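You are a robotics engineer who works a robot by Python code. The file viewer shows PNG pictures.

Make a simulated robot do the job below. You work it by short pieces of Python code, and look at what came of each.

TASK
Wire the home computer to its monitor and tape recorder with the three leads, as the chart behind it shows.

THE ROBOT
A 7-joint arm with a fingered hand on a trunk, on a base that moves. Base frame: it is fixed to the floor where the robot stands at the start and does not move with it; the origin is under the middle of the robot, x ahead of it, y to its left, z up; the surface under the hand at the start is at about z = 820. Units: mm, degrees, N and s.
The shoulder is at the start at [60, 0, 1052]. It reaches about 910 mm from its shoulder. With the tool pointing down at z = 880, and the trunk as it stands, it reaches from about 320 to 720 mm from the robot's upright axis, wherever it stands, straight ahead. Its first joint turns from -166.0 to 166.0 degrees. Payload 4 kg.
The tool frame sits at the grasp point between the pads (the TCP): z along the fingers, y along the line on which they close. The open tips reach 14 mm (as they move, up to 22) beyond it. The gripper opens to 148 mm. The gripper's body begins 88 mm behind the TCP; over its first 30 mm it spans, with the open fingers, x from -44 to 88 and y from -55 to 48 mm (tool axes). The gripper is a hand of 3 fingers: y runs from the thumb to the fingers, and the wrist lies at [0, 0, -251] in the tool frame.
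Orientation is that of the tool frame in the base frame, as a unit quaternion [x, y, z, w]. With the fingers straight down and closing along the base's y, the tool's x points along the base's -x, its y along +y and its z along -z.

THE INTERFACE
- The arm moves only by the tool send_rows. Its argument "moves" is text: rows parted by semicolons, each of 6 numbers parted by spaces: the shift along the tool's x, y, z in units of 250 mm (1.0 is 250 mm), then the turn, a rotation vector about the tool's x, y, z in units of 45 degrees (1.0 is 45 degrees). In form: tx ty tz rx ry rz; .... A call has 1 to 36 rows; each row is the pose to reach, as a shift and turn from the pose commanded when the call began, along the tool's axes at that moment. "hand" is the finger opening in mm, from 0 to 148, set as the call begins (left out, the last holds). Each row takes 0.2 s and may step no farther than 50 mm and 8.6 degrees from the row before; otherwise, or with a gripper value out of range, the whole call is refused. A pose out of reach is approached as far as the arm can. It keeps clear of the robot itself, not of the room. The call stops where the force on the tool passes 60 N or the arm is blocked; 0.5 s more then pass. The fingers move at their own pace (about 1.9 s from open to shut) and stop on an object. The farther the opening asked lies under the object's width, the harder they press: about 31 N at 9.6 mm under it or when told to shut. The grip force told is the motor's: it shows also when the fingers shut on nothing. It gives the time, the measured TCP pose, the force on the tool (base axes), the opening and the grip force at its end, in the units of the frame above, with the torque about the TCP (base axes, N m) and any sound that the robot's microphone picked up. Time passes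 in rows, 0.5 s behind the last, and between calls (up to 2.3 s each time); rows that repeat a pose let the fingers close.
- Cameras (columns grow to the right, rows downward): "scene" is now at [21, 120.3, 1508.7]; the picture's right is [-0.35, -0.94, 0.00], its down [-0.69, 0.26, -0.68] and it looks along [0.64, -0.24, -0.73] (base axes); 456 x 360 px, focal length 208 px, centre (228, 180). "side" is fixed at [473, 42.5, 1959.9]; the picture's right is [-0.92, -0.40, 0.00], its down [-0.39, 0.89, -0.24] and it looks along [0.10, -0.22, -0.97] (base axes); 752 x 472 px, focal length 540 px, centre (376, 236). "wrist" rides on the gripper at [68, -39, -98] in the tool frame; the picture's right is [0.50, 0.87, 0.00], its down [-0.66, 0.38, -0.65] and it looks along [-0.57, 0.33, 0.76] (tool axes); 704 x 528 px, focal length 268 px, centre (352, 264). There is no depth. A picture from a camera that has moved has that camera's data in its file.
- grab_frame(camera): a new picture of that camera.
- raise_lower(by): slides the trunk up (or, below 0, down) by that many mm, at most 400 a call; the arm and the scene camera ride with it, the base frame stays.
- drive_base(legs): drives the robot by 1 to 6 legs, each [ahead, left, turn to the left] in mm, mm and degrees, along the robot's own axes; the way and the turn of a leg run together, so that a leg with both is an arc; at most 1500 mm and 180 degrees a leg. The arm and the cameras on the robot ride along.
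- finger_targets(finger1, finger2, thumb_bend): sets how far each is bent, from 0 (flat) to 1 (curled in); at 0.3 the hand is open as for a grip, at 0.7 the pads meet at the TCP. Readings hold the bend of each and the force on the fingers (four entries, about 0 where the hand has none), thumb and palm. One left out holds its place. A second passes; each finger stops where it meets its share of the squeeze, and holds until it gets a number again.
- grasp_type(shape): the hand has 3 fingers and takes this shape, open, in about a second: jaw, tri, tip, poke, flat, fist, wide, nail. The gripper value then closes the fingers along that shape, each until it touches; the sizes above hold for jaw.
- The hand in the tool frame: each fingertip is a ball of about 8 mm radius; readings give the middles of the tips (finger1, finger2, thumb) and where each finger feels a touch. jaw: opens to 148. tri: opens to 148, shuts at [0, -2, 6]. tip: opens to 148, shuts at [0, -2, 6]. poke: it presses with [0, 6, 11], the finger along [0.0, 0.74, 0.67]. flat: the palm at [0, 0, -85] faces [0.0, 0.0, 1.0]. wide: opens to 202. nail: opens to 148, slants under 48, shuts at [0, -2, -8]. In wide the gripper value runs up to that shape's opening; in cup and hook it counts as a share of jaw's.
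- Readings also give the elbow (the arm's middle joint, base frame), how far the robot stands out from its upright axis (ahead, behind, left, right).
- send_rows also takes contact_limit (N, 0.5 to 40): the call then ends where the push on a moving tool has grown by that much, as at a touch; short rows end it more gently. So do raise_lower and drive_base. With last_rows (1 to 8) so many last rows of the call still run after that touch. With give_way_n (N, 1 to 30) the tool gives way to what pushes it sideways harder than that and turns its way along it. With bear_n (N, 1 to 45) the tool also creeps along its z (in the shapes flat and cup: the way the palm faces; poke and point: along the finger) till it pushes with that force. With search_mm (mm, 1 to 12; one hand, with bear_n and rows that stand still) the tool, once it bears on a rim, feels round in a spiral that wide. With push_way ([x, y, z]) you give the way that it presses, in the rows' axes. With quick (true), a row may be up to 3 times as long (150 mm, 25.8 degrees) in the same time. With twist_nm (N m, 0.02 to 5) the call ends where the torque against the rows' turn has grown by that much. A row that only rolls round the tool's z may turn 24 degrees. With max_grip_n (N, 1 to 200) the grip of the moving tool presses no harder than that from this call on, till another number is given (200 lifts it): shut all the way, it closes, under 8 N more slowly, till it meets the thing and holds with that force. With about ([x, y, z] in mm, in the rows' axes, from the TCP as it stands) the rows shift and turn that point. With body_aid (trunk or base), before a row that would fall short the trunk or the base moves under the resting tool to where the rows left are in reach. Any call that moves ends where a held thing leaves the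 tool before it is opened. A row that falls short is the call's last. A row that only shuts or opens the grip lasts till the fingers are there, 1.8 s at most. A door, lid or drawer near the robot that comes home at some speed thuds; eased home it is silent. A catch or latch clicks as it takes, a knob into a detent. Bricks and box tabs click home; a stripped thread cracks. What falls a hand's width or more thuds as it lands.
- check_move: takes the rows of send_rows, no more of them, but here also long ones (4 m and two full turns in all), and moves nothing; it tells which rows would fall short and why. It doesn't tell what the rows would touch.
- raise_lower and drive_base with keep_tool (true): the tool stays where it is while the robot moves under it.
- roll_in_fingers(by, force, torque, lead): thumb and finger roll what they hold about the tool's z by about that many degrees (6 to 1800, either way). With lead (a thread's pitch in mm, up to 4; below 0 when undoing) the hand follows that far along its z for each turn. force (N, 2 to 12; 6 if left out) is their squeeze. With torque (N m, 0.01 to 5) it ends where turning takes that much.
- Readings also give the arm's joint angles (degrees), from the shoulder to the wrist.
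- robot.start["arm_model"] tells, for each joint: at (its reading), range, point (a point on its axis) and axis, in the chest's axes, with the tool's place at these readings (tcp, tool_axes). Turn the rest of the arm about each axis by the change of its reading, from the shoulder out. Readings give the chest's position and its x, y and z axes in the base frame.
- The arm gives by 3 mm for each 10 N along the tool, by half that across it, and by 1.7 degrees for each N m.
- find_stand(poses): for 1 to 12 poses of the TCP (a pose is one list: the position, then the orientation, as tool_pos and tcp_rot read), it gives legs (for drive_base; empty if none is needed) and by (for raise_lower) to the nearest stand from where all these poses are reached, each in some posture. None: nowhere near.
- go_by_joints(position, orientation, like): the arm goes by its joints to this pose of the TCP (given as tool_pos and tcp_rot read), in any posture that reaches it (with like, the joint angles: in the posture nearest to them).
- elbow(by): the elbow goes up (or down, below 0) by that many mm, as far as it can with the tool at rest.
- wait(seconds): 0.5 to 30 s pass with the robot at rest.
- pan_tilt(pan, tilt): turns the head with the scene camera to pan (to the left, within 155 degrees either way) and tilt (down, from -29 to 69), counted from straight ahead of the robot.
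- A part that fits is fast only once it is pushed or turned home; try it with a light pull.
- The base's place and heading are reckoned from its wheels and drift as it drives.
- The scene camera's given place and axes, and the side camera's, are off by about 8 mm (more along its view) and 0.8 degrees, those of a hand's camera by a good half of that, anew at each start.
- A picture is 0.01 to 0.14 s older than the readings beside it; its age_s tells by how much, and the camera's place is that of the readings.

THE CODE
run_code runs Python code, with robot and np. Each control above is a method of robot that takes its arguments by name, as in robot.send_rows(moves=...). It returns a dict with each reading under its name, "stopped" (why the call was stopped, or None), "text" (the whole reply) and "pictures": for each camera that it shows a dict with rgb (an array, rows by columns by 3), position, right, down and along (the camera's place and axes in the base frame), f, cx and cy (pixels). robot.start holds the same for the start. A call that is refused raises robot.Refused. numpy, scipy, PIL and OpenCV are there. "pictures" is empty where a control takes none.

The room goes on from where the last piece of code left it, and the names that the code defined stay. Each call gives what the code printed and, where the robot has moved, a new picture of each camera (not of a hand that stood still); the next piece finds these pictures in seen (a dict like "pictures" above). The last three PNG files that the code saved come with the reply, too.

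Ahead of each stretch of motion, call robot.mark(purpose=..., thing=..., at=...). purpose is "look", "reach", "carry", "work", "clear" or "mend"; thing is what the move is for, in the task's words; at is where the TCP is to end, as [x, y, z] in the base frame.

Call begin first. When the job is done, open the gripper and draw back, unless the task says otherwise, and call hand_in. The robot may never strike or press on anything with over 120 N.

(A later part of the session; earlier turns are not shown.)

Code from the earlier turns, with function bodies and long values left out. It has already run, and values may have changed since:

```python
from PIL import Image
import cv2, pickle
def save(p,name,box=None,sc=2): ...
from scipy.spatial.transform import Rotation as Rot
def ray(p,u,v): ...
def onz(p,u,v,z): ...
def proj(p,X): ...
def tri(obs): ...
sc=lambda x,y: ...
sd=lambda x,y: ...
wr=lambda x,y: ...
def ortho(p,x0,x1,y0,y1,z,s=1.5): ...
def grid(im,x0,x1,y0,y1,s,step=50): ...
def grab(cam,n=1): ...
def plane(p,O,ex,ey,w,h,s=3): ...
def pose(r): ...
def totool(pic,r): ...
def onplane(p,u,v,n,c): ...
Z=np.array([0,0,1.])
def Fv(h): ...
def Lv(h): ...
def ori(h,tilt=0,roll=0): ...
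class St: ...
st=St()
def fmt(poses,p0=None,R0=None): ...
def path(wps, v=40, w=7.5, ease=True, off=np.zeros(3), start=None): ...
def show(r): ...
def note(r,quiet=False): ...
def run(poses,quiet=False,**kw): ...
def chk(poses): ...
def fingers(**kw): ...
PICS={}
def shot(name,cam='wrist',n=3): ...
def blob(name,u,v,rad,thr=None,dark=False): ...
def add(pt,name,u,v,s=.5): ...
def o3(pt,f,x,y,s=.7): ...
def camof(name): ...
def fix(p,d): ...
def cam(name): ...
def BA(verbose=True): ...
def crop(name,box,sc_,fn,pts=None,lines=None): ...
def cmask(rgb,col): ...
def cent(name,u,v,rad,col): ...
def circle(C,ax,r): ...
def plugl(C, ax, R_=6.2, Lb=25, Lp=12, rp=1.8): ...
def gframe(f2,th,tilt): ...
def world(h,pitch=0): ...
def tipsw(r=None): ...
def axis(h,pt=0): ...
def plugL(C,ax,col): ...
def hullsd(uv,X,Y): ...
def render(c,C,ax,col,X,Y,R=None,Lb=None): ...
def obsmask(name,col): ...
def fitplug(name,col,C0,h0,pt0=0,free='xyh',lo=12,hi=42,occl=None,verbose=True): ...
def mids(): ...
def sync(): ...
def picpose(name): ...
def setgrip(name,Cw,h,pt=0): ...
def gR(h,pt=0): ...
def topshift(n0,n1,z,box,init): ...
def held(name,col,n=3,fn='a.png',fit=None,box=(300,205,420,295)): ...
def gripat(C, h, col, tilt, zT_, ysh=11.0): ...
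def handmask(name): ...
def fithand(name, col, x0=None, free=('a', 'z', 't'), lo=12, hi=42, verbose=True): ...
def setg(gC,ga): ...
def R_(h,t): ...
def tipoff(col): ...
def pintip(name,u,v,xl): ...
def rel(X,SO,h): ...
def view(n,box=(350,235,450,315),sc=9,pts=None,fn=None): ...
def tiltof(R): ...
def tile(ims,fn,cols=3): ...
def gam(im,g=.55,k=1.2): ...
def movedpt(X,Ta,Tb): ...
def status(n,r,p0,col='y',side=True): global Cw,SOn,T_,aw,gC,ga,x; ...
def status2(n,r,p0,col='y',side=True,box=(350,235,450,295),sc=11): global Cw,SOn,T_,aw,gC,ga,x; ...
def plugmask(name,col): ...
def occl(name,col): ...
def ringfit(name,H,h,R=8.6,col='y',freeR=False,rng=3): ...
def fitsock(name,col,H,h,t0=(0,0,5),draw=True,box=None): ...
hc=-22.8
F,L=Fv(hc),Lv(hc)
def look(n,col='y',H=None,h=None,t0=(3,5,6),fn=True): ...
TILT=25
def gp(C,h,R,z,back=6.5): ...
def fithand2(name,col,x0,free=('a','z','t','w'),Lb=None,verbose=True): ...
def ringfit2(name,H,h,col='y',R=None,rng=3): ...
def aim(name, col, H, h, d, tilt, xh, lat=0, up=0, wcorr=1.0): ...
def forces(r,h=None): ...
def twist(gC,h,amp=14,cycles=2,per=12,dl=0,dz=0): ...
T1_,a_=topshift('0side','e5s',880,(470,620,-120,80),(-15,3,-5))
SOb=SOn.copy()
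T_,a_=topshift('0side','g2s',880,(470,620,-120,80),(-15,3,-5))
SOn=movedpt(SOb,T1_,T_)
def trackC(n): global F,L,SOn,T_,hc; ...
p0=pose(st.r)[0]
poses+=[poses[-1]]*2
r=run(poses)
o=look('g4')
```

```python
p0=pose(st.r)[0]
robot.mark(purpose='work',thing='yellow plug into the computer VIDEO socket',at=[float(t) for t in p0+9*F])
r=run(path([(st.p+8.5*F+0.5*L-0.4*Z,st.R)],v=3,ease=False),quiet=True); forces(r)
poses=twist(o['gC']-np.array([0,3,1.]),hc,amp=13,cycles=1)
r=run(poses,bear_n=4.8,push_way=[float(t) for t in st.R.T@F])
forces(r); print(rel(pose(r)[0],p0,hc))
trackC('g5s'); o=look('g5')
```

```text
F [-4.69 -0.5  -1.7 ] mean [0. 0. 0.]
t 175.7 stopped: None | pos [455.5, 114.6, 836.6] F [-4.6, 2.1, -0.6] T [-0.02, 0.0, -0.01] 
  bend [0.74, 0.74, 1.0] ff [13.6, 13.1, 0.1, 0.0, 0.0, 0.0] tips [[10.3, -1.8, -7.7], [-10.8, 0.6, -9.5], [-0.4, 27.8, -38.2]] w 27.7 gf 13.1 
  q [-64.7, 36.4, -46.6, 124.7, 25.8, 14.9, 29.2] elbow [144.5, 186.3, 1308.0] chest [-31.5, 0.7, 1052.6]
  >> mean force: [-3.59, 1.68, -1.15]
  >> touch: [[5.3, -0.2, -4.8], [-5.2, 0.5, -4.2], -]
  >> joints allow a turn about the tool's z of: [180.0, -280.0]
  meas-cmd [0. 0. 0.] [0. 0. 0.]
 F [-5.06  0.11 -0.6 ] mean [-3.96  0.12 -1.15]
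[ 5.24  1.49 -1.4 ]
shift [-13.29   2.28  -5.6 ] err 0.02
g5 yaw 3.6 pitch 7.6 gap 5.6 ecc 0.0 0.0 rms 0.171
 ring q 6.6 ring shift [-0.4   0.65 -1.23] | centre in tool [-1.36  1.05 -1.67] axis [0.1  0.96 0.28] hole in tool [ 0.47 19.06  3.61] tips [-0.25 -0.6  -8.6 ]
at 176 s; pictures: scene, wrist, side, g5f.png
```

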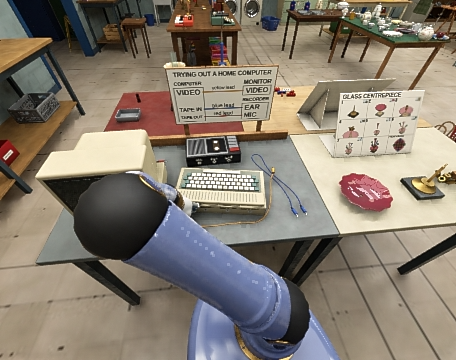

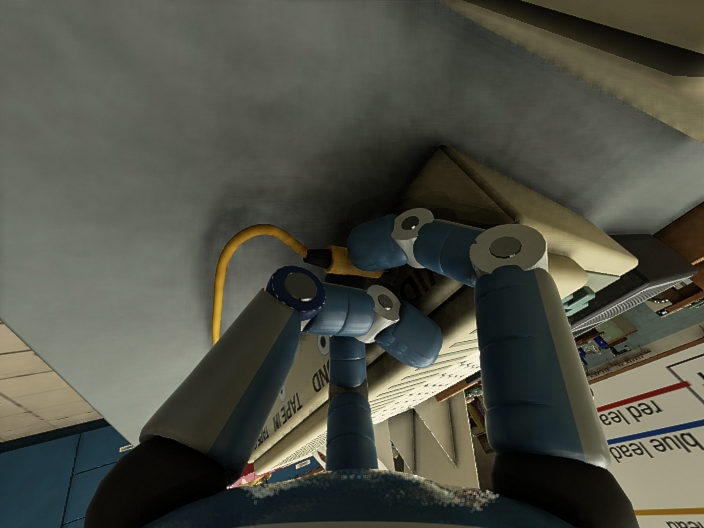

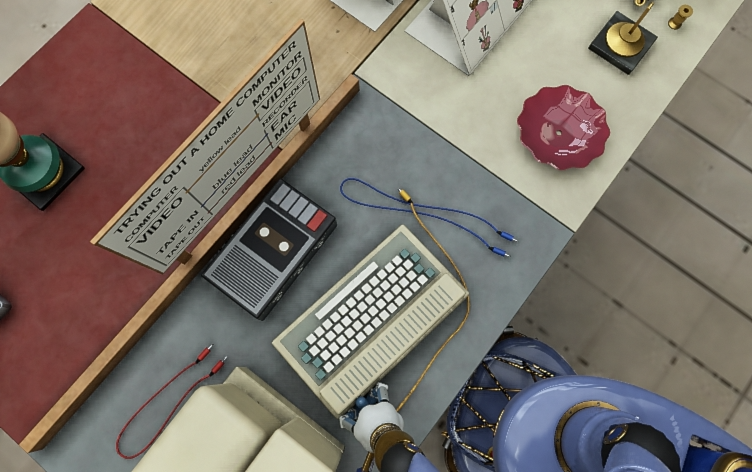

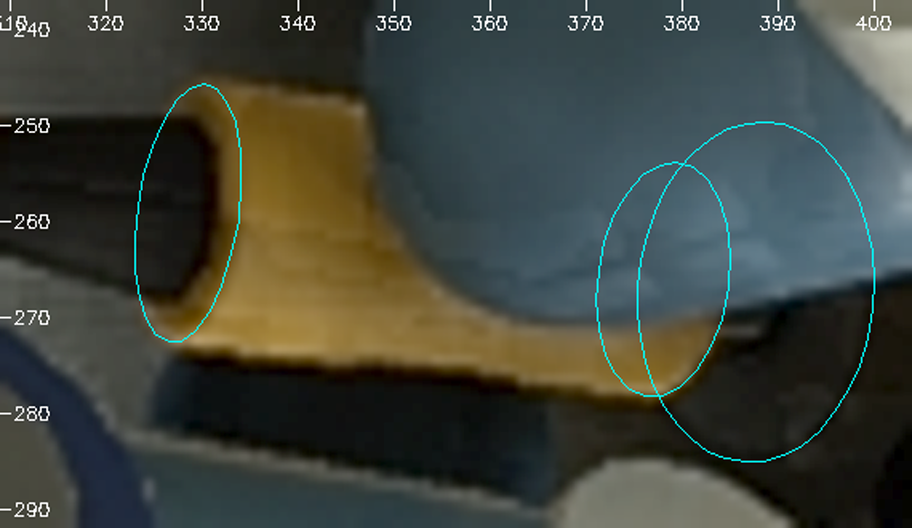

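```python
p0=pose(st.r)[0]
robot.mark(purpose='work',thing='yellow plug in the computer VIDEO socket',at=[float(t) for t in p0-3.5*F])
poses=path([(st.p-3.5*F+1.5*Z+0.8*L,st.R)],v=1.8,ease=False); poses+=[poses[-1]]*3
r=run(poses,max_grip_n=4)
forces(r); print(rel(pose(r)[0],p0,hc))
o=look('g6')
```

```text
t 177.3 stopped: None | pos [454.3, 115.7, 839.3] F [0.1, 0.2, -0.5] T [0.0, -0.02, -0.01] 
  bend [0.74, 0.74, 1.0] ff [2.6, 2.7, 0.0, 0.0, 0.0, 0.1] tips [[11.3, 0.3, -8.0], [-11.5, 2.6, -9.6], [-0.3, 27.0, -40.3]] w 29.6 gf 2.4 
  q [-65.4, 36.1, -47.1, 125.0, 25.6, 15.0, 29.5] elbow [143.6, 187.3, 1308.9] chest [-31.1, 0.2, 1052.6]
  >> mean force: [0.59, -0.43, -0.24]
  >> touch: [[4.9, -0.8, -5.6], [-4.7, 0.6, -6.4], -]
  >> joints allow a turn about the tool's z of: [180.0, -280.0]
  meas-cmd [ 1.69 -1.03  1.2 ] [ 0.06 -0.09  0.02]
 F [ 0.01  0.22 -0.5 ] mean [ 0.71 -0.16 -0.24]
[-1.54  0.53  2.7 ]
g6 yaw 2.6 pitch 6.5 gap 5.8 ecc 0.0 0.1 rms 0.135
 ring q 8.1 ring shift [-0.65  0.07 -0.96] | centre in tool [-1.4   2.11  0.5 ] axis [0.08 0.95 0.3 ] hole in tool [ 0.19 20.17  6.32] tips [-0.1   1.45 -8.8 ]
at 177 s; pictures: scene, wrist, side, g6f.png
```

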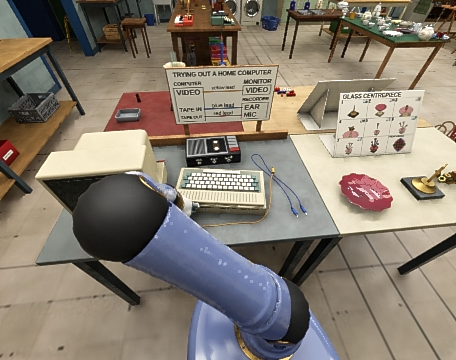

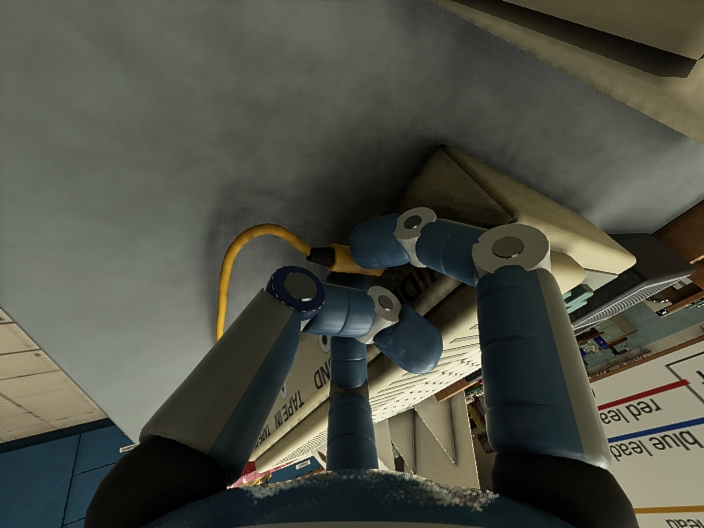

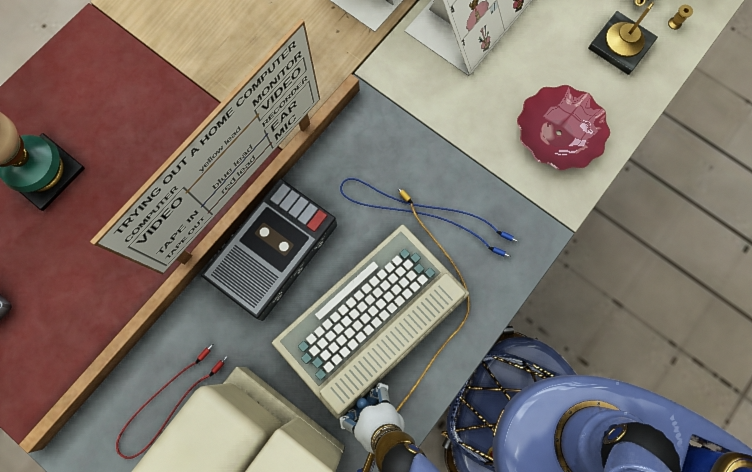

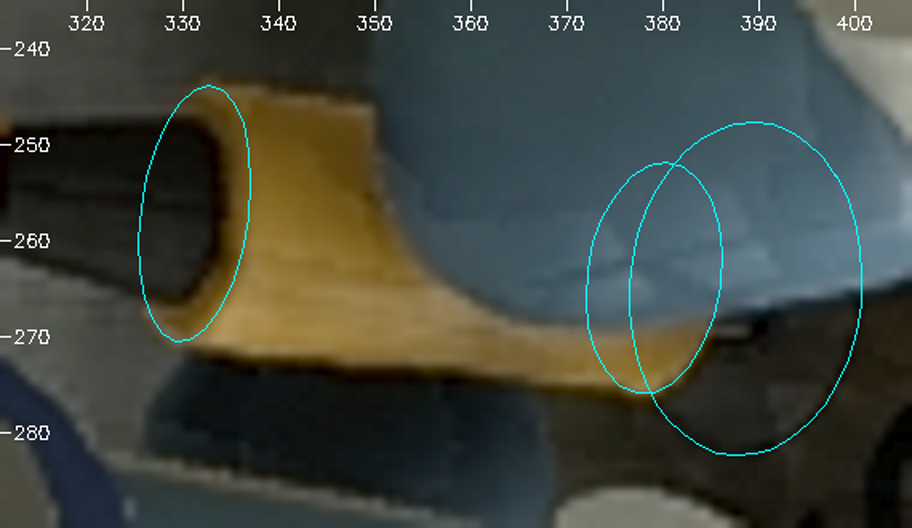

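```python
tgt=st.p-st.R[:,2]*42
robot.mark(purpose='clear',thing='yellow plug in the computer VIDEO socket',at=[float(t) for t in tgt])
r=run(path([(tgt,st.R)],v=14),max_grip_n=1)
shot('g7','wrist',4); Hn,_,q=ringfit2('g7',SOn,hc); t,Cc,ax,im=fitsock('g7','y',Hn,hc,(3,6,6)); Image.fromarray(cv2.resize(im,None,fx=1.6,fy=1.6,interpolation=cv2.INTER_CUBIC)).save('g7f.png')
shot('g7s','side',6); Cy,hy,_=fitplug('g7s','y',(565,-323,827),-26)
```

```text
t 178.5 stopped: stopped in row 4: the held thing left the tool; the commanded pose is now the measured one | pos [449.0, 120.4, 851.1] F [-0.5, 0.2, -0.9] T [0.03, -0.01, 0.03] 
  bend [0.75, 0.74, 1.0] ff [0.0, 0.1, 0.0, 0.0, 0.1, 0.0] tips [[9.0, -1.0, -9.5], [-9.4, 1.6, -10.3], [-0.3, 27.0, -40.3]] w 28.0 gf 0.1 
  q [-68.9, 34.8, -50.1, 125.6, 24.5, 16.8, 30.9] elbow [133.5, 186.0, 1315.5] chest [-31.4, 0.2, 1052.6]
  >> joints allow a turn about the tool's z of: [180.0, -280.0]
  >> stopped in row 4: the held thing left the tool; the commanded pose is now the measured one
  meas-cmd [0. 0. 0.] [0. 0. 0.]
g7 yaw -0.2 pitch 8.4 gap 6.5 ecc 2.1 -0.1 rms 0.406
g7s {'x': 563.43, 'y': -323.47, 'z': 827.0, 'h': -25.72, 'p': 0.0, 'R': 6.05, 'L': 26.5} rms 0.161
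at 178 s; pictures: scene, wrist, side, g7f.png
```

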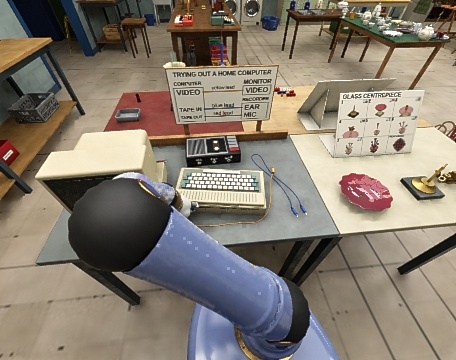

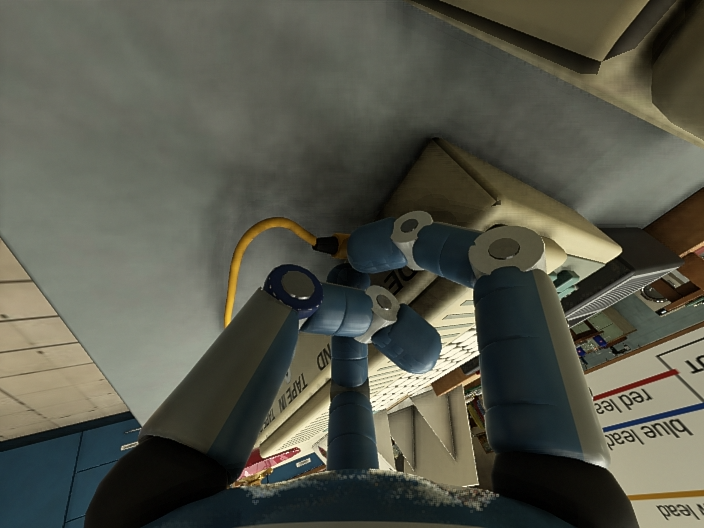

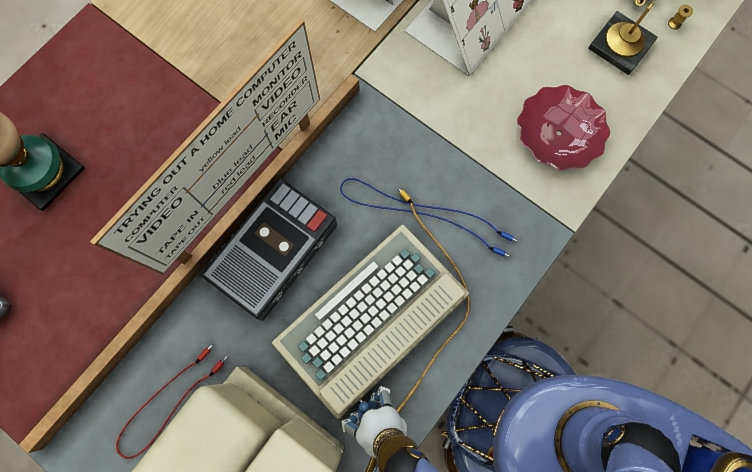

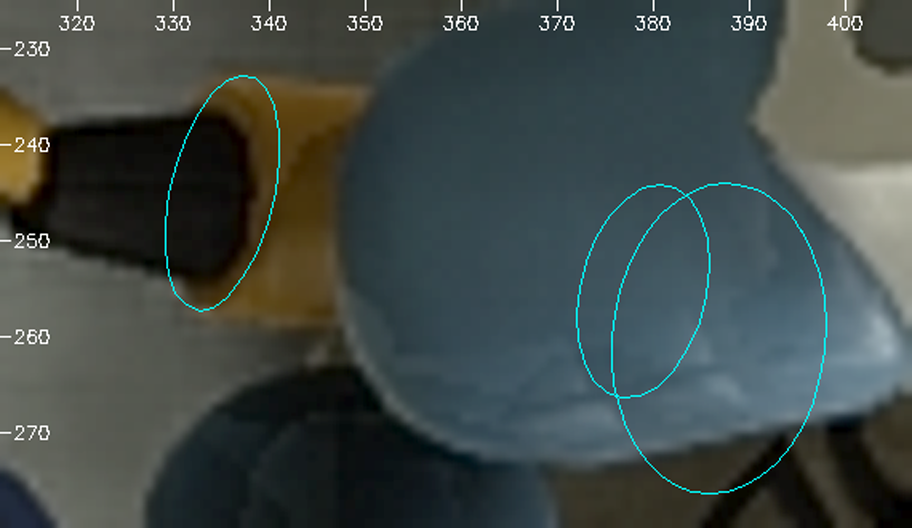

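```python
Rg=ori(hy,TILT); mt=np.array([0,7.8,-8.4])
hov=gp(Cy,hy,Rg,880,back=8)
r=run(path([(st.p-st.R[:,2]*40,st.R)],v=22),quiet=True)
shot('g8','wrist',4); Hn,_,q=ringfit2('g8',SOn,hc); t,Cc,ax,im=fitsock('g8','y',Hn,hc,(3,6,6)); Image.fromarray(cv2.resize(im,None,fx=1.6,fy=1.6,interpolation=cv2.INTER_CUBIC)).save('g8f.png')
robot.mark(purpose='reach',thing='second plug of the yellow lead',at=[float(t) for t in gp(Cy,hy,Rg,832,8)])
poses=path([(np.array([430,90,925.]),st.R),(np.array([480,-110,945.]),Rg),(np.array([540,-280,920.]),Rg),(hov,Rg)],v=42); chk(poses)
r=run(poses,hand=17,max_grip_n=30)
r=fingers(thumb_bend=1.0)
shot('h0','wrist',4); C2,h2,_=fitplug('h0','y',np.r_[Cy[:2],826.3],hy); fitplug('h0','y',C2,h2,free='xyzhp'); view('h0',box=(280,140,440,260),sc=6)
```

```text
g8 yaw 3.3 pitch 0.3 gap 5.7 ecc -0.1 0.1 rms 0.091
every row is in reach
fingertips at the last pose, as now bent (base frame): [[553.0, -310.0, 875.0], [547.0, -328.0, 878.0], [559.0, -323.0, 916.0]]
t 183.2 stopped: None | pos [553.1, -321.0, 866.4] F [-0.2, -1.1, 0.3] T [-0.01, 0.03, 0.0] 
  bend [0.71, 0.71, 0.59] ff [0.0, 0.0, 0.0, 0.0, 0.1, 0.1] tips [[13.3, 8.5, -7.9], [-14.1, 7.7, -7.8], [0.1, -15.6, -8.5]] w 16.2 gf 0.0 
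  q [14.9, 42.9, -25.9, 92.2, 43.7, 29.0, -40.0] elbow [271.9, -81.7, 1275.9] chest [-31.1, 0.1, 1053.0]
  >> joints allow a turn about the tool's z of: [230.0, -210.0]
  meas-cmd [ 0.05 -2.53 -2.69] [ 0.45  0.03 -0.03]
t 184.1 stopped: None | pos [553.3, -320.7, 866.3] F [-0.5, -0.2, 0.6] T [-0.03, -0.02, -0.03] 
  bend [0.71, 0.71, 0.96] ff [0.1, 0.1, 0.1, 0.1, 0.0, 0.0] tips [[13.3, 8.5, -7.9], [-14.1, 7.7, -7.8], [-0.3, 25.3, -33.1]] w 18.8 gf 0.1 
  q [14.9, 42.8, -25.8, 92.3, 43.7, 28.9, -40.0] elbow [270.6, -80.6, 1275.0] chest [-31.1, 0.1, 1053.0]
  >> mean force: [0.0, -0.09, 0.0]
h0 {'x': 558.68, 'y': -319.81, 'z': 826.3, 'h': -24.85, 'p': 0.0, 'R': 6.05, 'L': 26.5} rms 0.112
h0 {'x': 558.78, 'y': -319.93, 'z': 826.19, 'h': -24.5, 'p': 0.76, 'R': 6.05, 'L': 26.5} rms 0.11
at 184 s; pictures: scene, wrist, side, g8f.png, h0c.png
```

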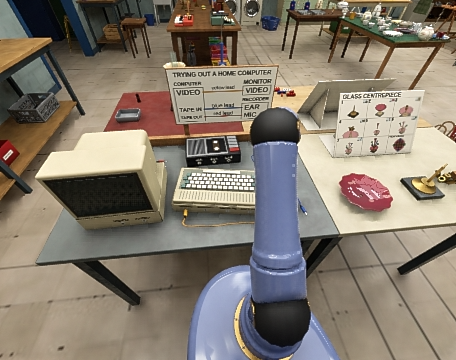

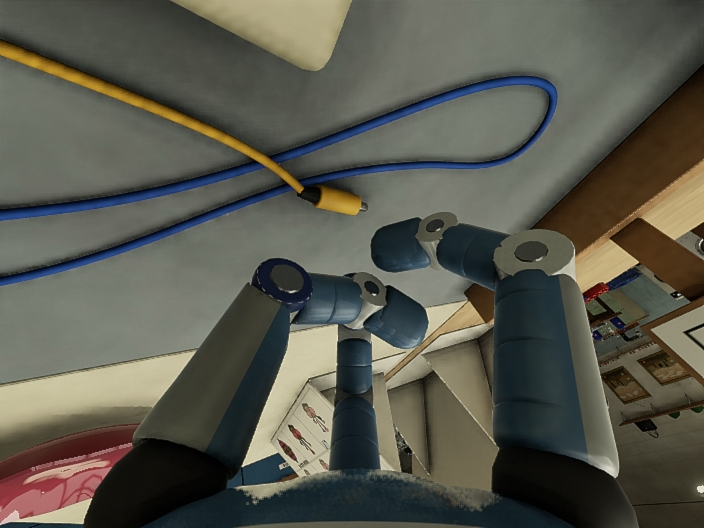

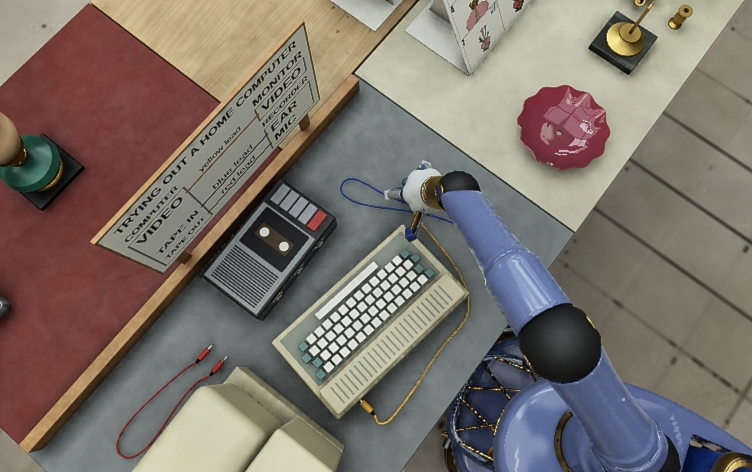

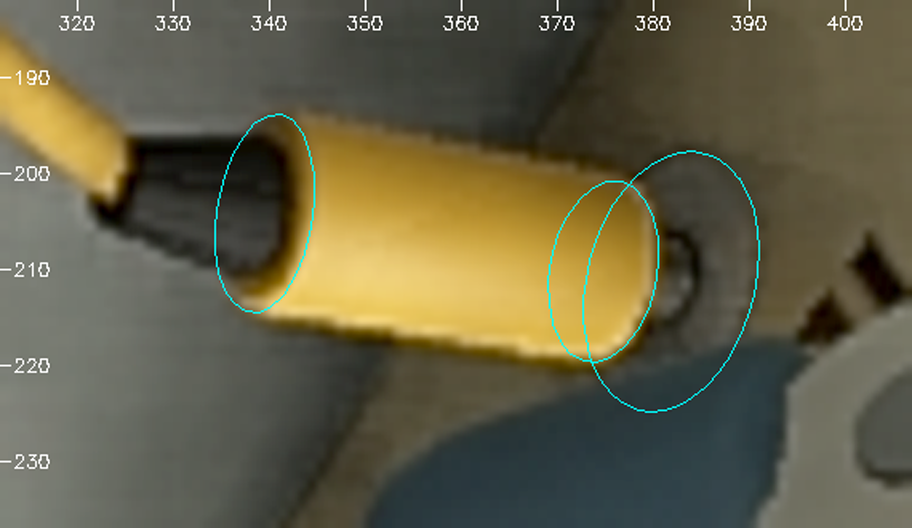

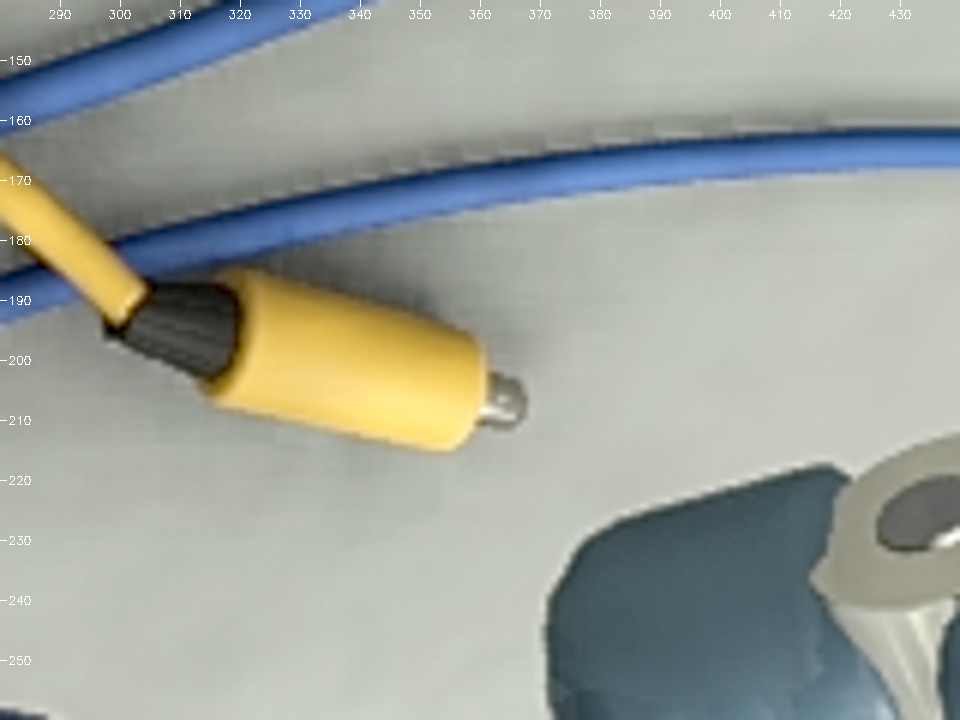

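```python
c=cam('h0')
for u,v in [(300,184),(320,179.5),(340,174.5),(360,170.5),(380,167.5)]:
    X=onz(c,u,v,822.5); print(rel(X,C2,h2))
print(st.p,pose(st.r)[0],picpose('h0')[0])
import re
print([ (n,PICS[n]['r']['bend']) for n in ('h0',)])
```

```text
[-22.3    2.22  -3.8 ]
[-13.2   7.7  -3.8]
[-3.91 13.63 -3.8 ]
[ 6.   19.24 -3.8 ]
[16.7  24.57 -3.8 ]
[ 553.05 -318.47  869.09] [ 553.3 -320.7  866.3] [ 553.   -320.74  866.65]
[('h0', [0.71, 0.71, 0.96])]
at 184 s; pictures: none, as the robot has not moved
```

```python
r=fingers(thumb_bend=1.0)
Rg=ori(h2,TILT); mt=mids(); pp,RR=picpose('h0'); err=st.p-pp
def tp(C,h,R,f,l,z): return np.r_[(C+f*Fv(h)+l*Lv(h))[:2],z]-R@mt+err
Rc=Rg@RR.T@st.R
r=run(path([(tp(C2,h2,Rg,1,-1,843),Rc)],v=16))
shot('h1','wrist',4); C3,h3,_=fitplug('h1','y',C2,h2)
pp,RR=picpose('h1'); err=st.p-pp; print('tips rel plug',rel(pp+RR@mids(),C2,h2),rel(C3,C2,h2))
view('h1',box=(280,180,440,300),sc=6)
```

```text
t 185.2 stopped: None | pos [553.3, -320.7, 866.3] F [0.4, -0.3, 0.1] T [0.01, 0.02, 0.0] 
  bend [0.71, 0.71, 1.0] ff [0.1, 0.1, 0.0, 0.0, 0.1, 0.0] tips [[13.3, 8.5, -7.9], [-14.1, 7.7, -7.8], [0.3, 28.3, -38.4]] w 25.0 gf 0.2 
  q [14.8, 42.8, -25.8, 92.3, 43.7, 28.9, -40.0] elbow [270.6, -80.6, 1275.0] chest [-31.1, 0.1, 1053.0]
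  >> mean force: [0.01, -0.06, 0.12]
t 186.7 stopped: None | pos [554.8, -319.3, 832.8] F [0.3, 0.4, -0.6] T [-0.04, 0.01, -0.01] 
  bend [0.71, 0.71, 1.0] ff [0.1, 0.0, 0.1, 0.0, 0.0, 0.1] tips [[13.3, 8.5, -7.9], [-14.1, 7.7, -7.8], [-0.1, 27.7, -40.1]] w 24.8 gf 0.1 
  q [17.5, 45.7, -21.4, 92.9, 46.0, 23.9, -44.1] elbow [276.6, -95.9, 1263.2] chest [-31.1, 0.1, 1053.0]
  >> joints allow a turn about the tool's z of: [230.0, -210.0]
  meas-cmd [-0.94 -2.49 -2.1 ] [ 0.08 -0.12 -0.03]
h1 {'x': 558.15, 'y': -320.75, 'z': 826.3, 'h': -24.85, 'p': 0.0, 'R': 6.05, 'L': 26.5} rms 0.165
tips rel plug [ 0.69 -1.68 16.98] [-0.08 -1.08  0.  ]
at 187 s; pictures: scene, wrist, side, h1c.png
```

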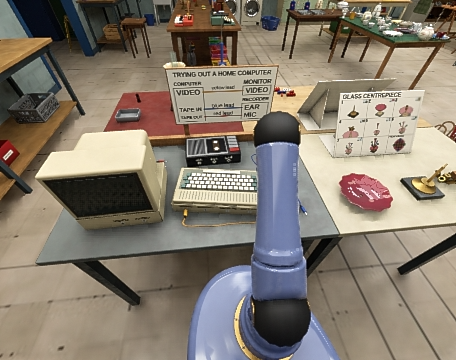

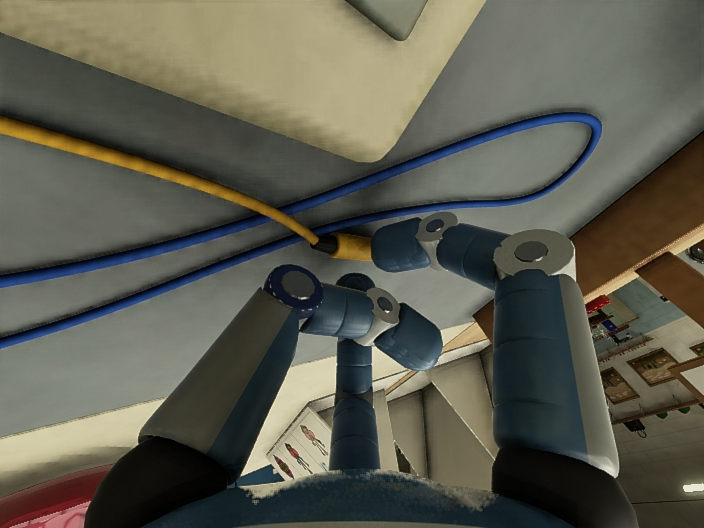

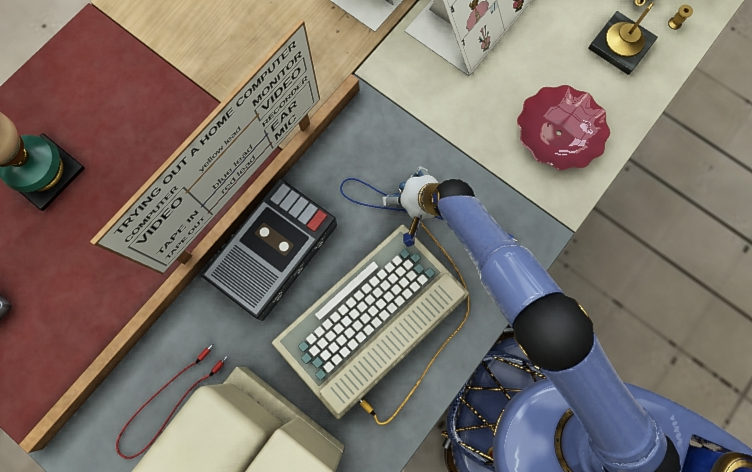

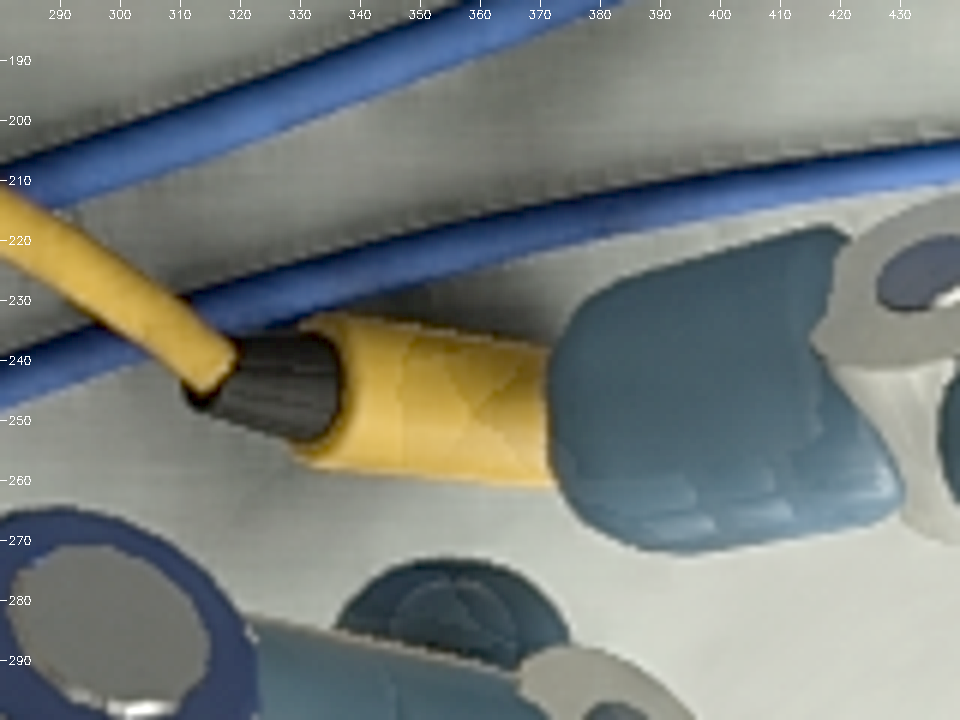

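```python
mt=mids()
wps=[(tp(C3,h3,Rg,0.5,-1.0,834.3),Rc),(tp(C3,h3,Rg,-3,-9.0,833.8),Rc),(tp(C3,h3,Rg,-8,-8.0,833.0),Rc)]
r=run(path(wps,v=4),contact_limit=4)
shot('h2','wrist',4); view('h2',box=(290,200,450,310),sc=6)
x,gC,ga,Cw,aw=fithand2('h2','y',dict(x=0,a=15,z=3,t=25),free=('x','a','z','w')); print(Cw,tipsw())
C4,h4,_=fitplug('h2','y',np.r_[Cw[:2],826.05],h3); pp,RR=picpose('h2'); print('tips rel plug',rel(pp+RR@mids(),C4,h4))
```

```text
t 188.7 stopped: None | pos [543.8, -322.3, 824.2] F [0.4, -0.9, -0.1] T [-0.01, 0.04, 0.02] 
  bend [0.71, 0.71, 1.0] ff [0.0, 0.0, 0.1, 0.0, 0.0, 0.1] tips [[13.3, 8.5, -7.9], [-14.1, 7.7, -7.8], [0.6, 28.1, -38.8]] w 24.6 gf 0.1 
  q [20.0, 45.4, -18.8, 95.1, 47.1, 21.5, -47.1] elbow [273.4, -101.1, 1266.8] chest [-29.5, -0.7, 1052.8]
  >> joints allow a turn about the tool's z of: [230.0, -210.0]
  meas-cmd [-0.83 -2.52 -0.45] [ 0.08 -0.12 -0.03]
h2 {'x': 1.01, 'a': 11.58, 'z': 3.61, 't': 25.0, 'w': -6.8, 'L': 26.5, 'R': 6.05} rms 0.149
[ 555.15 -326.77  823.42] [[ 553.3  -312.01  834.94]
 [ 541.19 -336.6   834.57]
 [ 552.12 -325.36  871.28]]
h2 {'x': 552.92, 'y': -323.0, 'z': 826.05, 'h': -33.26, 'p': 0.0, 'R': 6.05, 'L': 26.5} rms 0.247
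tips rel plug [-3.81 -4.5   6.24]
at 189 s; pictures: scene, wrist, side, h2c.png
```

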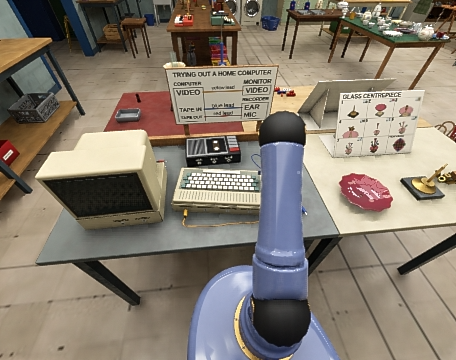

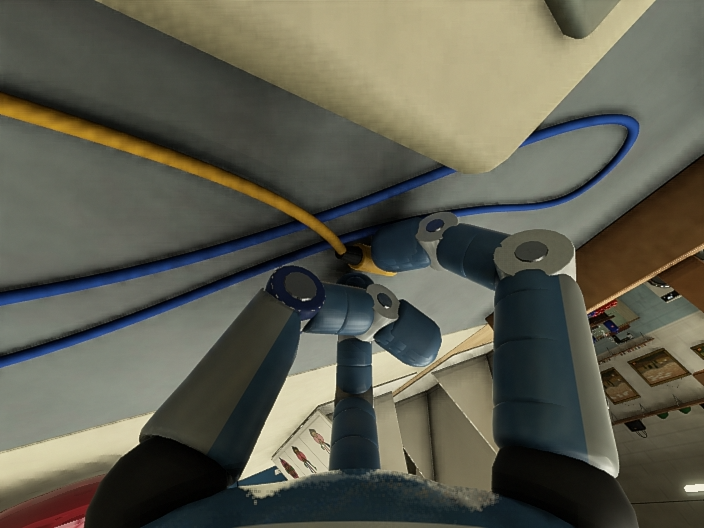

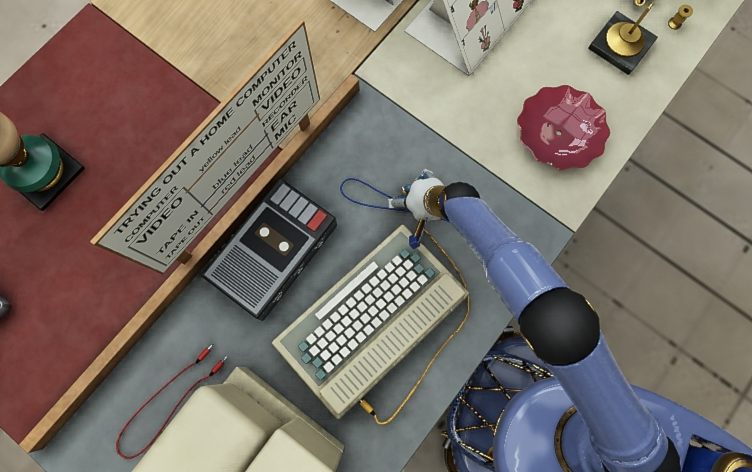

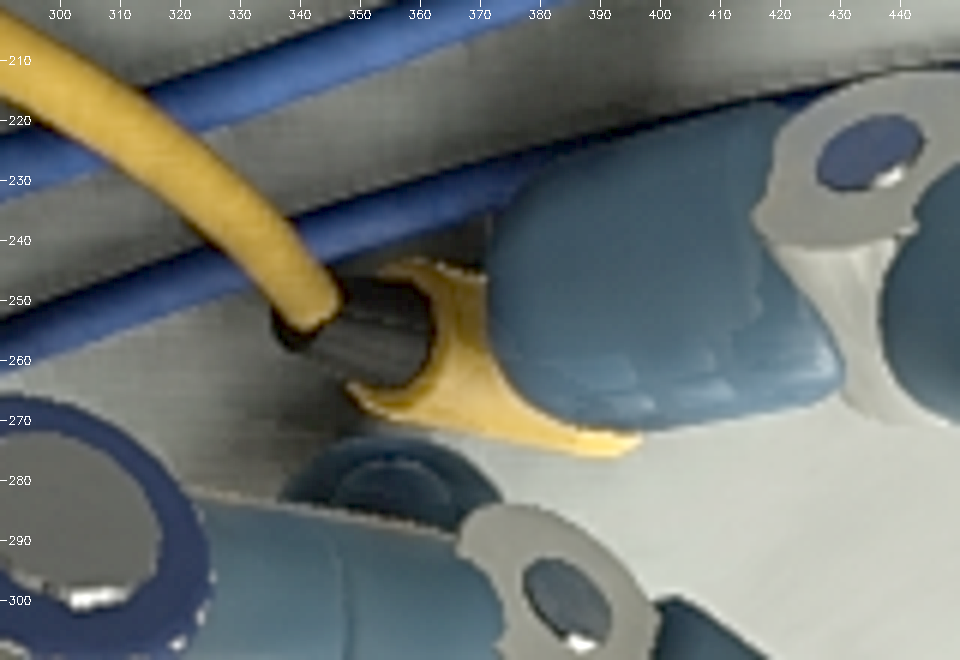

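```python
Pm=st.p+st.R@mt; Rn=Rot.from_rotvec(Z*np.radians(-6.5)).as_matrix()@st.R; h4=h3-6.5
r=run(path([(Pm+1.6*Lv(h4)-2.4*Z,Rn)],v=2,w=3,off=mt),contact_limit=3)
shot('h3','wrist',4); view('h3',box=(290,200,450,310),sc=6)
x,gC,ga,Cw,aw=fithand2('h3','y',dict(x=0,a=12,z=1,t=25),free=('a','z','w')); print(Cw,tipsw())
```

```text
t 190.3 stopped: None | pos [544.6, -318.8, 820.9] F [0.7, 0.3, -0.5] T [-0.01, 0.03, -0.02] 
  bend [0.71, 0.71, 1.0] ff [0.1, 0.0, 0.0, 0.0, 0.1, 0.0] tips [[13.3, 8.5, -7.9], [-14.1, 7.7, -7.8], [0.3, 27.8, -40.0]] w 25.3 gf 0.1 
  q [15.4, 46.4, -23.1, 95.3, 47.5, 20.9, -38.9] elbow [283.6, -84.3, 1260.7] chest [-29.6, -0.7, 1052.8]
  >> joints allow a turn about the tool's z of: [220.0, -220.0]
  meas-cmd [-1.11 -0.76 -1.35] [ 0.28 -0.21  0.09]
h3 {'x': 0.0, 'a': 12.76, 'z': 2.19, 't': 25.0, 'w': -0.77, 'L': 26.5, 'R': 6.05} rms 0.151
[ 556.61 -325.89  825.  ] [[ 555.17 -309.67  831.69]
 [ 540.4  -332.76  831.22]
 [ 551.63 -322.79  868.94]]
at 190 s; pictures: scene, wrist, side, h3c.png
```

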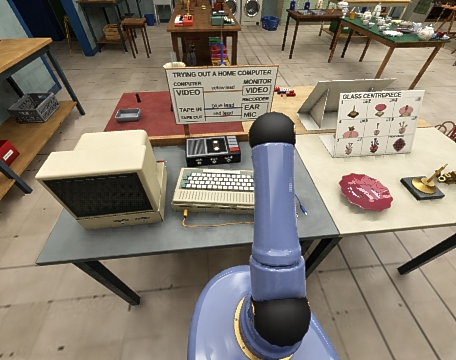

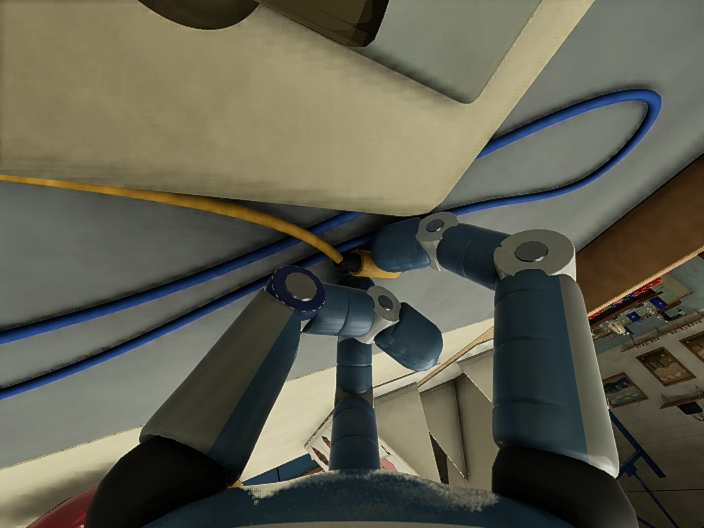

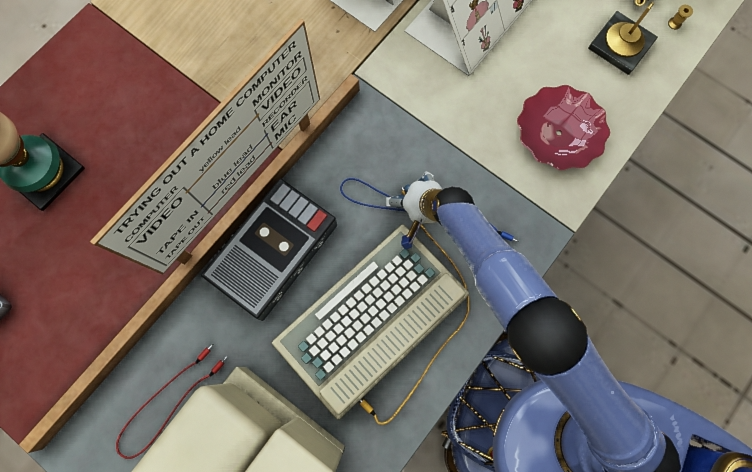

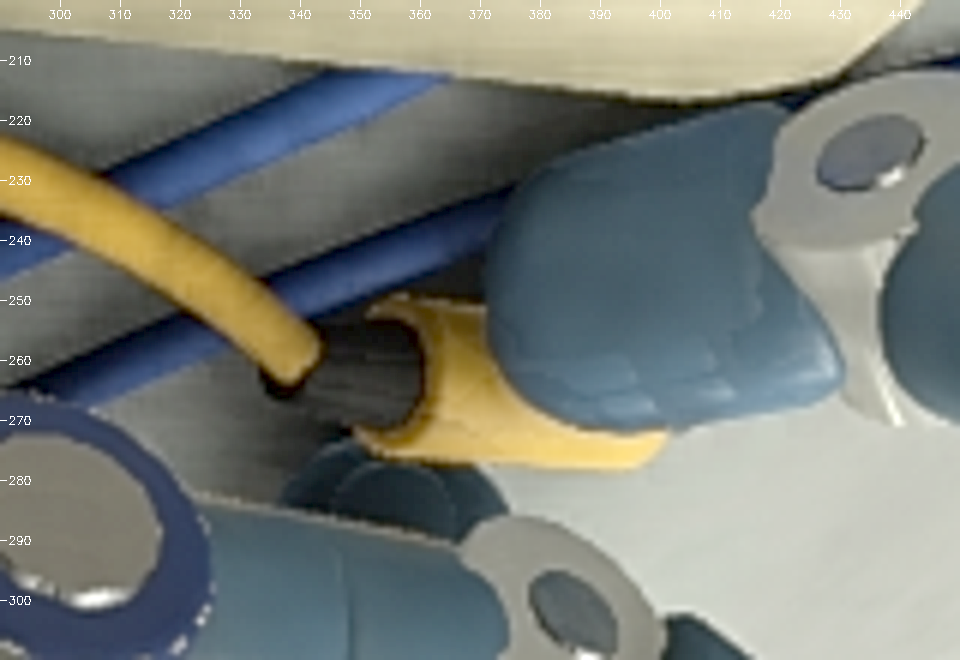

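```python
r=fingers(finger1=1.0,finger2=1.0)
shot('h4','wrist',4); view('h4',box=(290,200,450,310),sc=6)
x,gC,ga,Cw,aw=fithand2('h4','y',dict(x=0,a=7,z=-2,t=18)); print(Cw,aw)
shot('h4sc','scene',6); crop('h4sc',(100,200,160,235),16,'h4m.png')
```

```text
t 191.2 stopped: None | pos [544.5, -319.2, 821.4] F [-0.8, 0.0, 3.3] T [0.01, -0.03, 0.02] 
  bend [0.73, 0.74, 1.0] ff [13.2, 12.9, 0.0, 0.0, 0.0, 0.1] tips [[11.2, 3.4, -9.3], [-11.1, -0.1, -10.3], [0.6, 27.7, -38.2]] w 26.1 gf 12.9 
  q [15.5, 46.4, -23.1, 95.2, 47.5, 21.0, -38.9] elbow [283.6, -84.3, 1260.7] chest [-29.8, -0.6, 1052.9]
  >> mean force: [0.36, 0.39, 1.38]
  >> touch: [[5.3, 3.2, -4.4], [-5.0, 1.0, -5.0], -]
h4 {'x': 0.0, 'a': 6.06, 'z': -3.92, 't': 20.11, 'w': -9.72, 'L': 26.5, 'R': 6.05} rms 0.149
[ 548.32 -322.15  827.72] [ 0.75 -0.65  0.09]
at 191 s; pictures: scene, wrist, side, h4c.png, h4m.png
```

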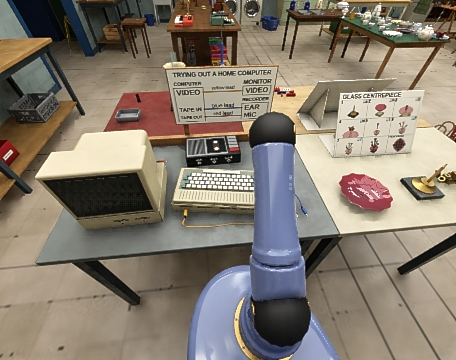

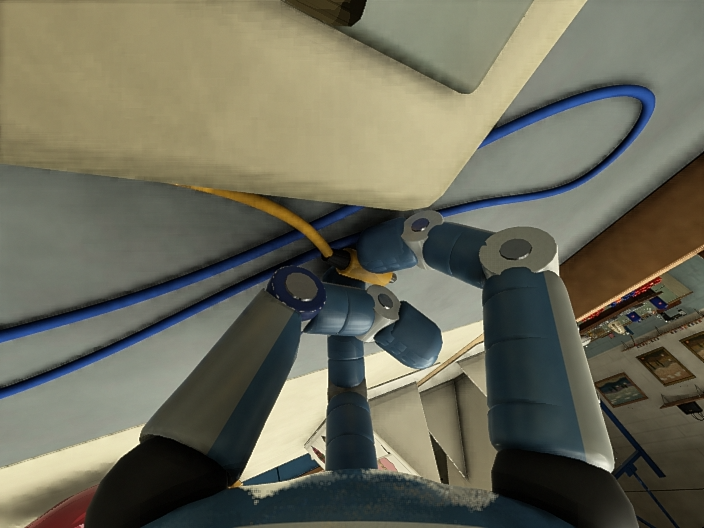

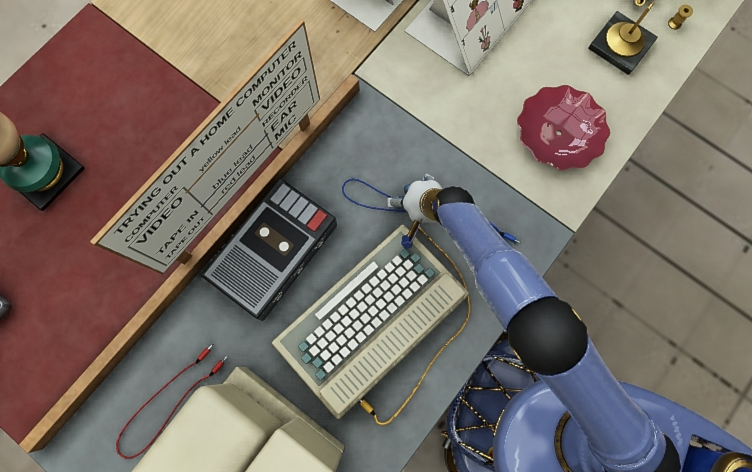

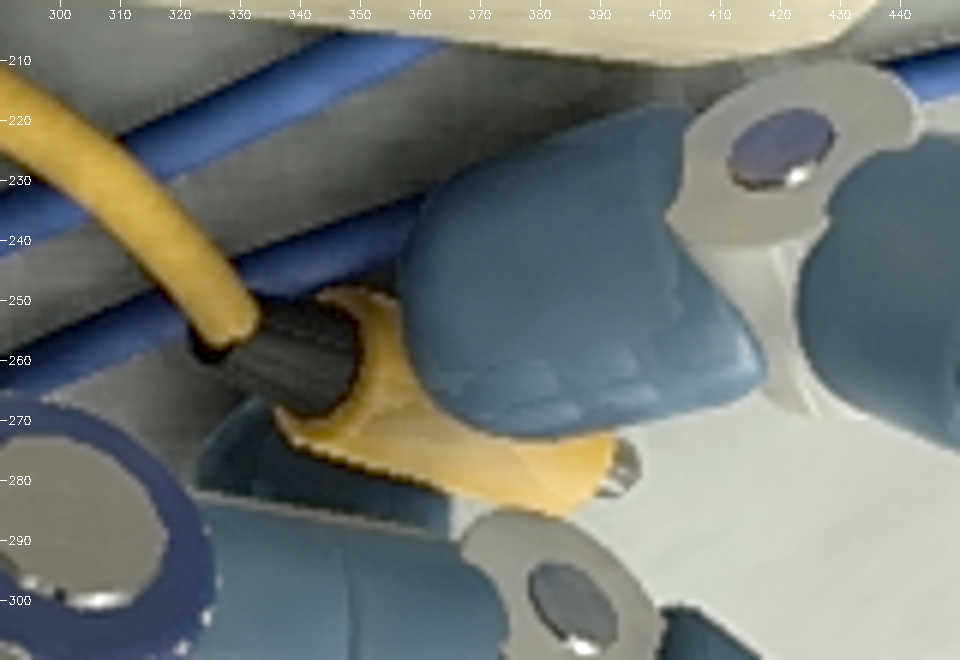

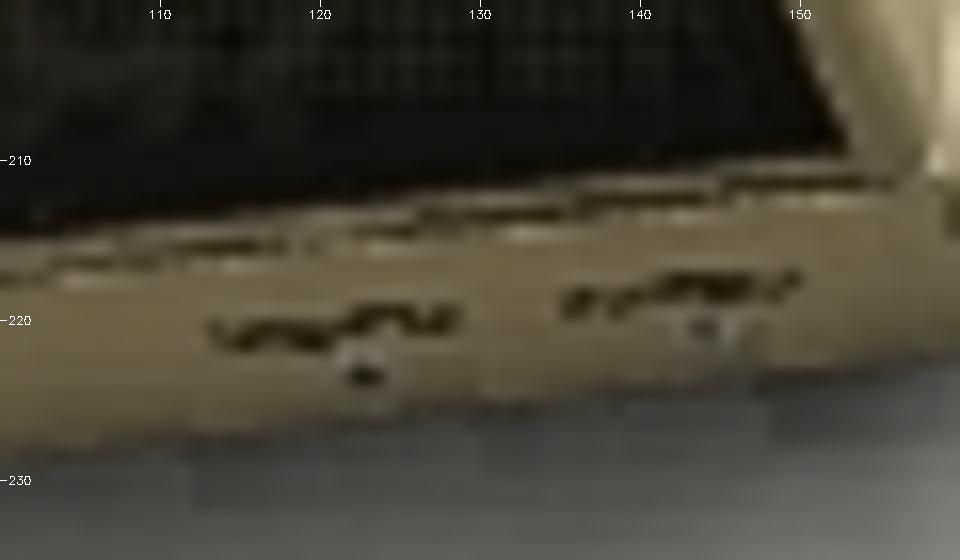

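```python
hm_=-13.0; M2=np.array([487,337,846.])
robot.mark(purpose='carry',thing='second yellow plug to the monitor VIDEO socket',at=[430,350,855])
r=run(path([(st.p+8*Z-3*Fv(h4),st.R),(st.p+50*Z-35*Fv(h4)-8*Lv(h4),st.R)],v=16))
shot('h5','wrist',3)
x,gC,ga,Cw,aw=fithand2('h5','y',x)
Rm=ori(hm_+4,17)
wps=[(np.array([420,-285,885.]),ori(-25,15)),(np.array([335,-190,885.]),ori(-20,6)),(np.array([345,-20,885.]),ori(-16,4)),(np.array([385,140,885.]),ori(-13,9)),(np.array([410,280,875.]),ori(-11,14)),(M2-62*Fv(hm_)+8*Z,Rm)]
poses=path(wps,v=40); print(len(poses)); chk(poses)
```

```text
t 192.9 stopped: None | pos [512.7, -308.7, 870.1] F [-0.3, -0.9, -0.5] T [-0.01, 0.0, 0.04] 
  bend [0.73, 0.74, 1.0] ff [12.2, 12.6, 0.1, 0.1, 0.1, 0.0] tips [[11.2, 3.4, -9.3], [-11.5, -0.1, -9.0], [0.2, 28.1, -39.9]] w 26.6 gf 12.0 
  q [11.3, 37.3, -28.8, 103.0, 45.9, 23.9, -39.2] elbow [251.9, -63.0, 1303.1] chest [-29.5, -0.7, 1052.3]
  >> touch: [[5.5, 2.7, -5.4], [-4.7, 0.7, -4.7], -]
  >> joints allow a turn about the tool's z of: [230.0, -220.0]
  meas-cmd [ 1.04 -2.04 -2.15] [0.29 0.05 0.  ]
h5 {'x': 0.0, 'a': 6.36, 'z': -3.41, 't': 17.51, 'w': -8.5, 'L': 26.5, 'R': 6.05} rms 0.156
22
every row is in reach
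fingertips at the last pose, as now bent (base frame): [[428.0, 360.0, 864.0], [422.0, 339.0, 863.0], [441.0, 347.0, 901.0]]
at 193 s; pictures: scene, wrist, side
```

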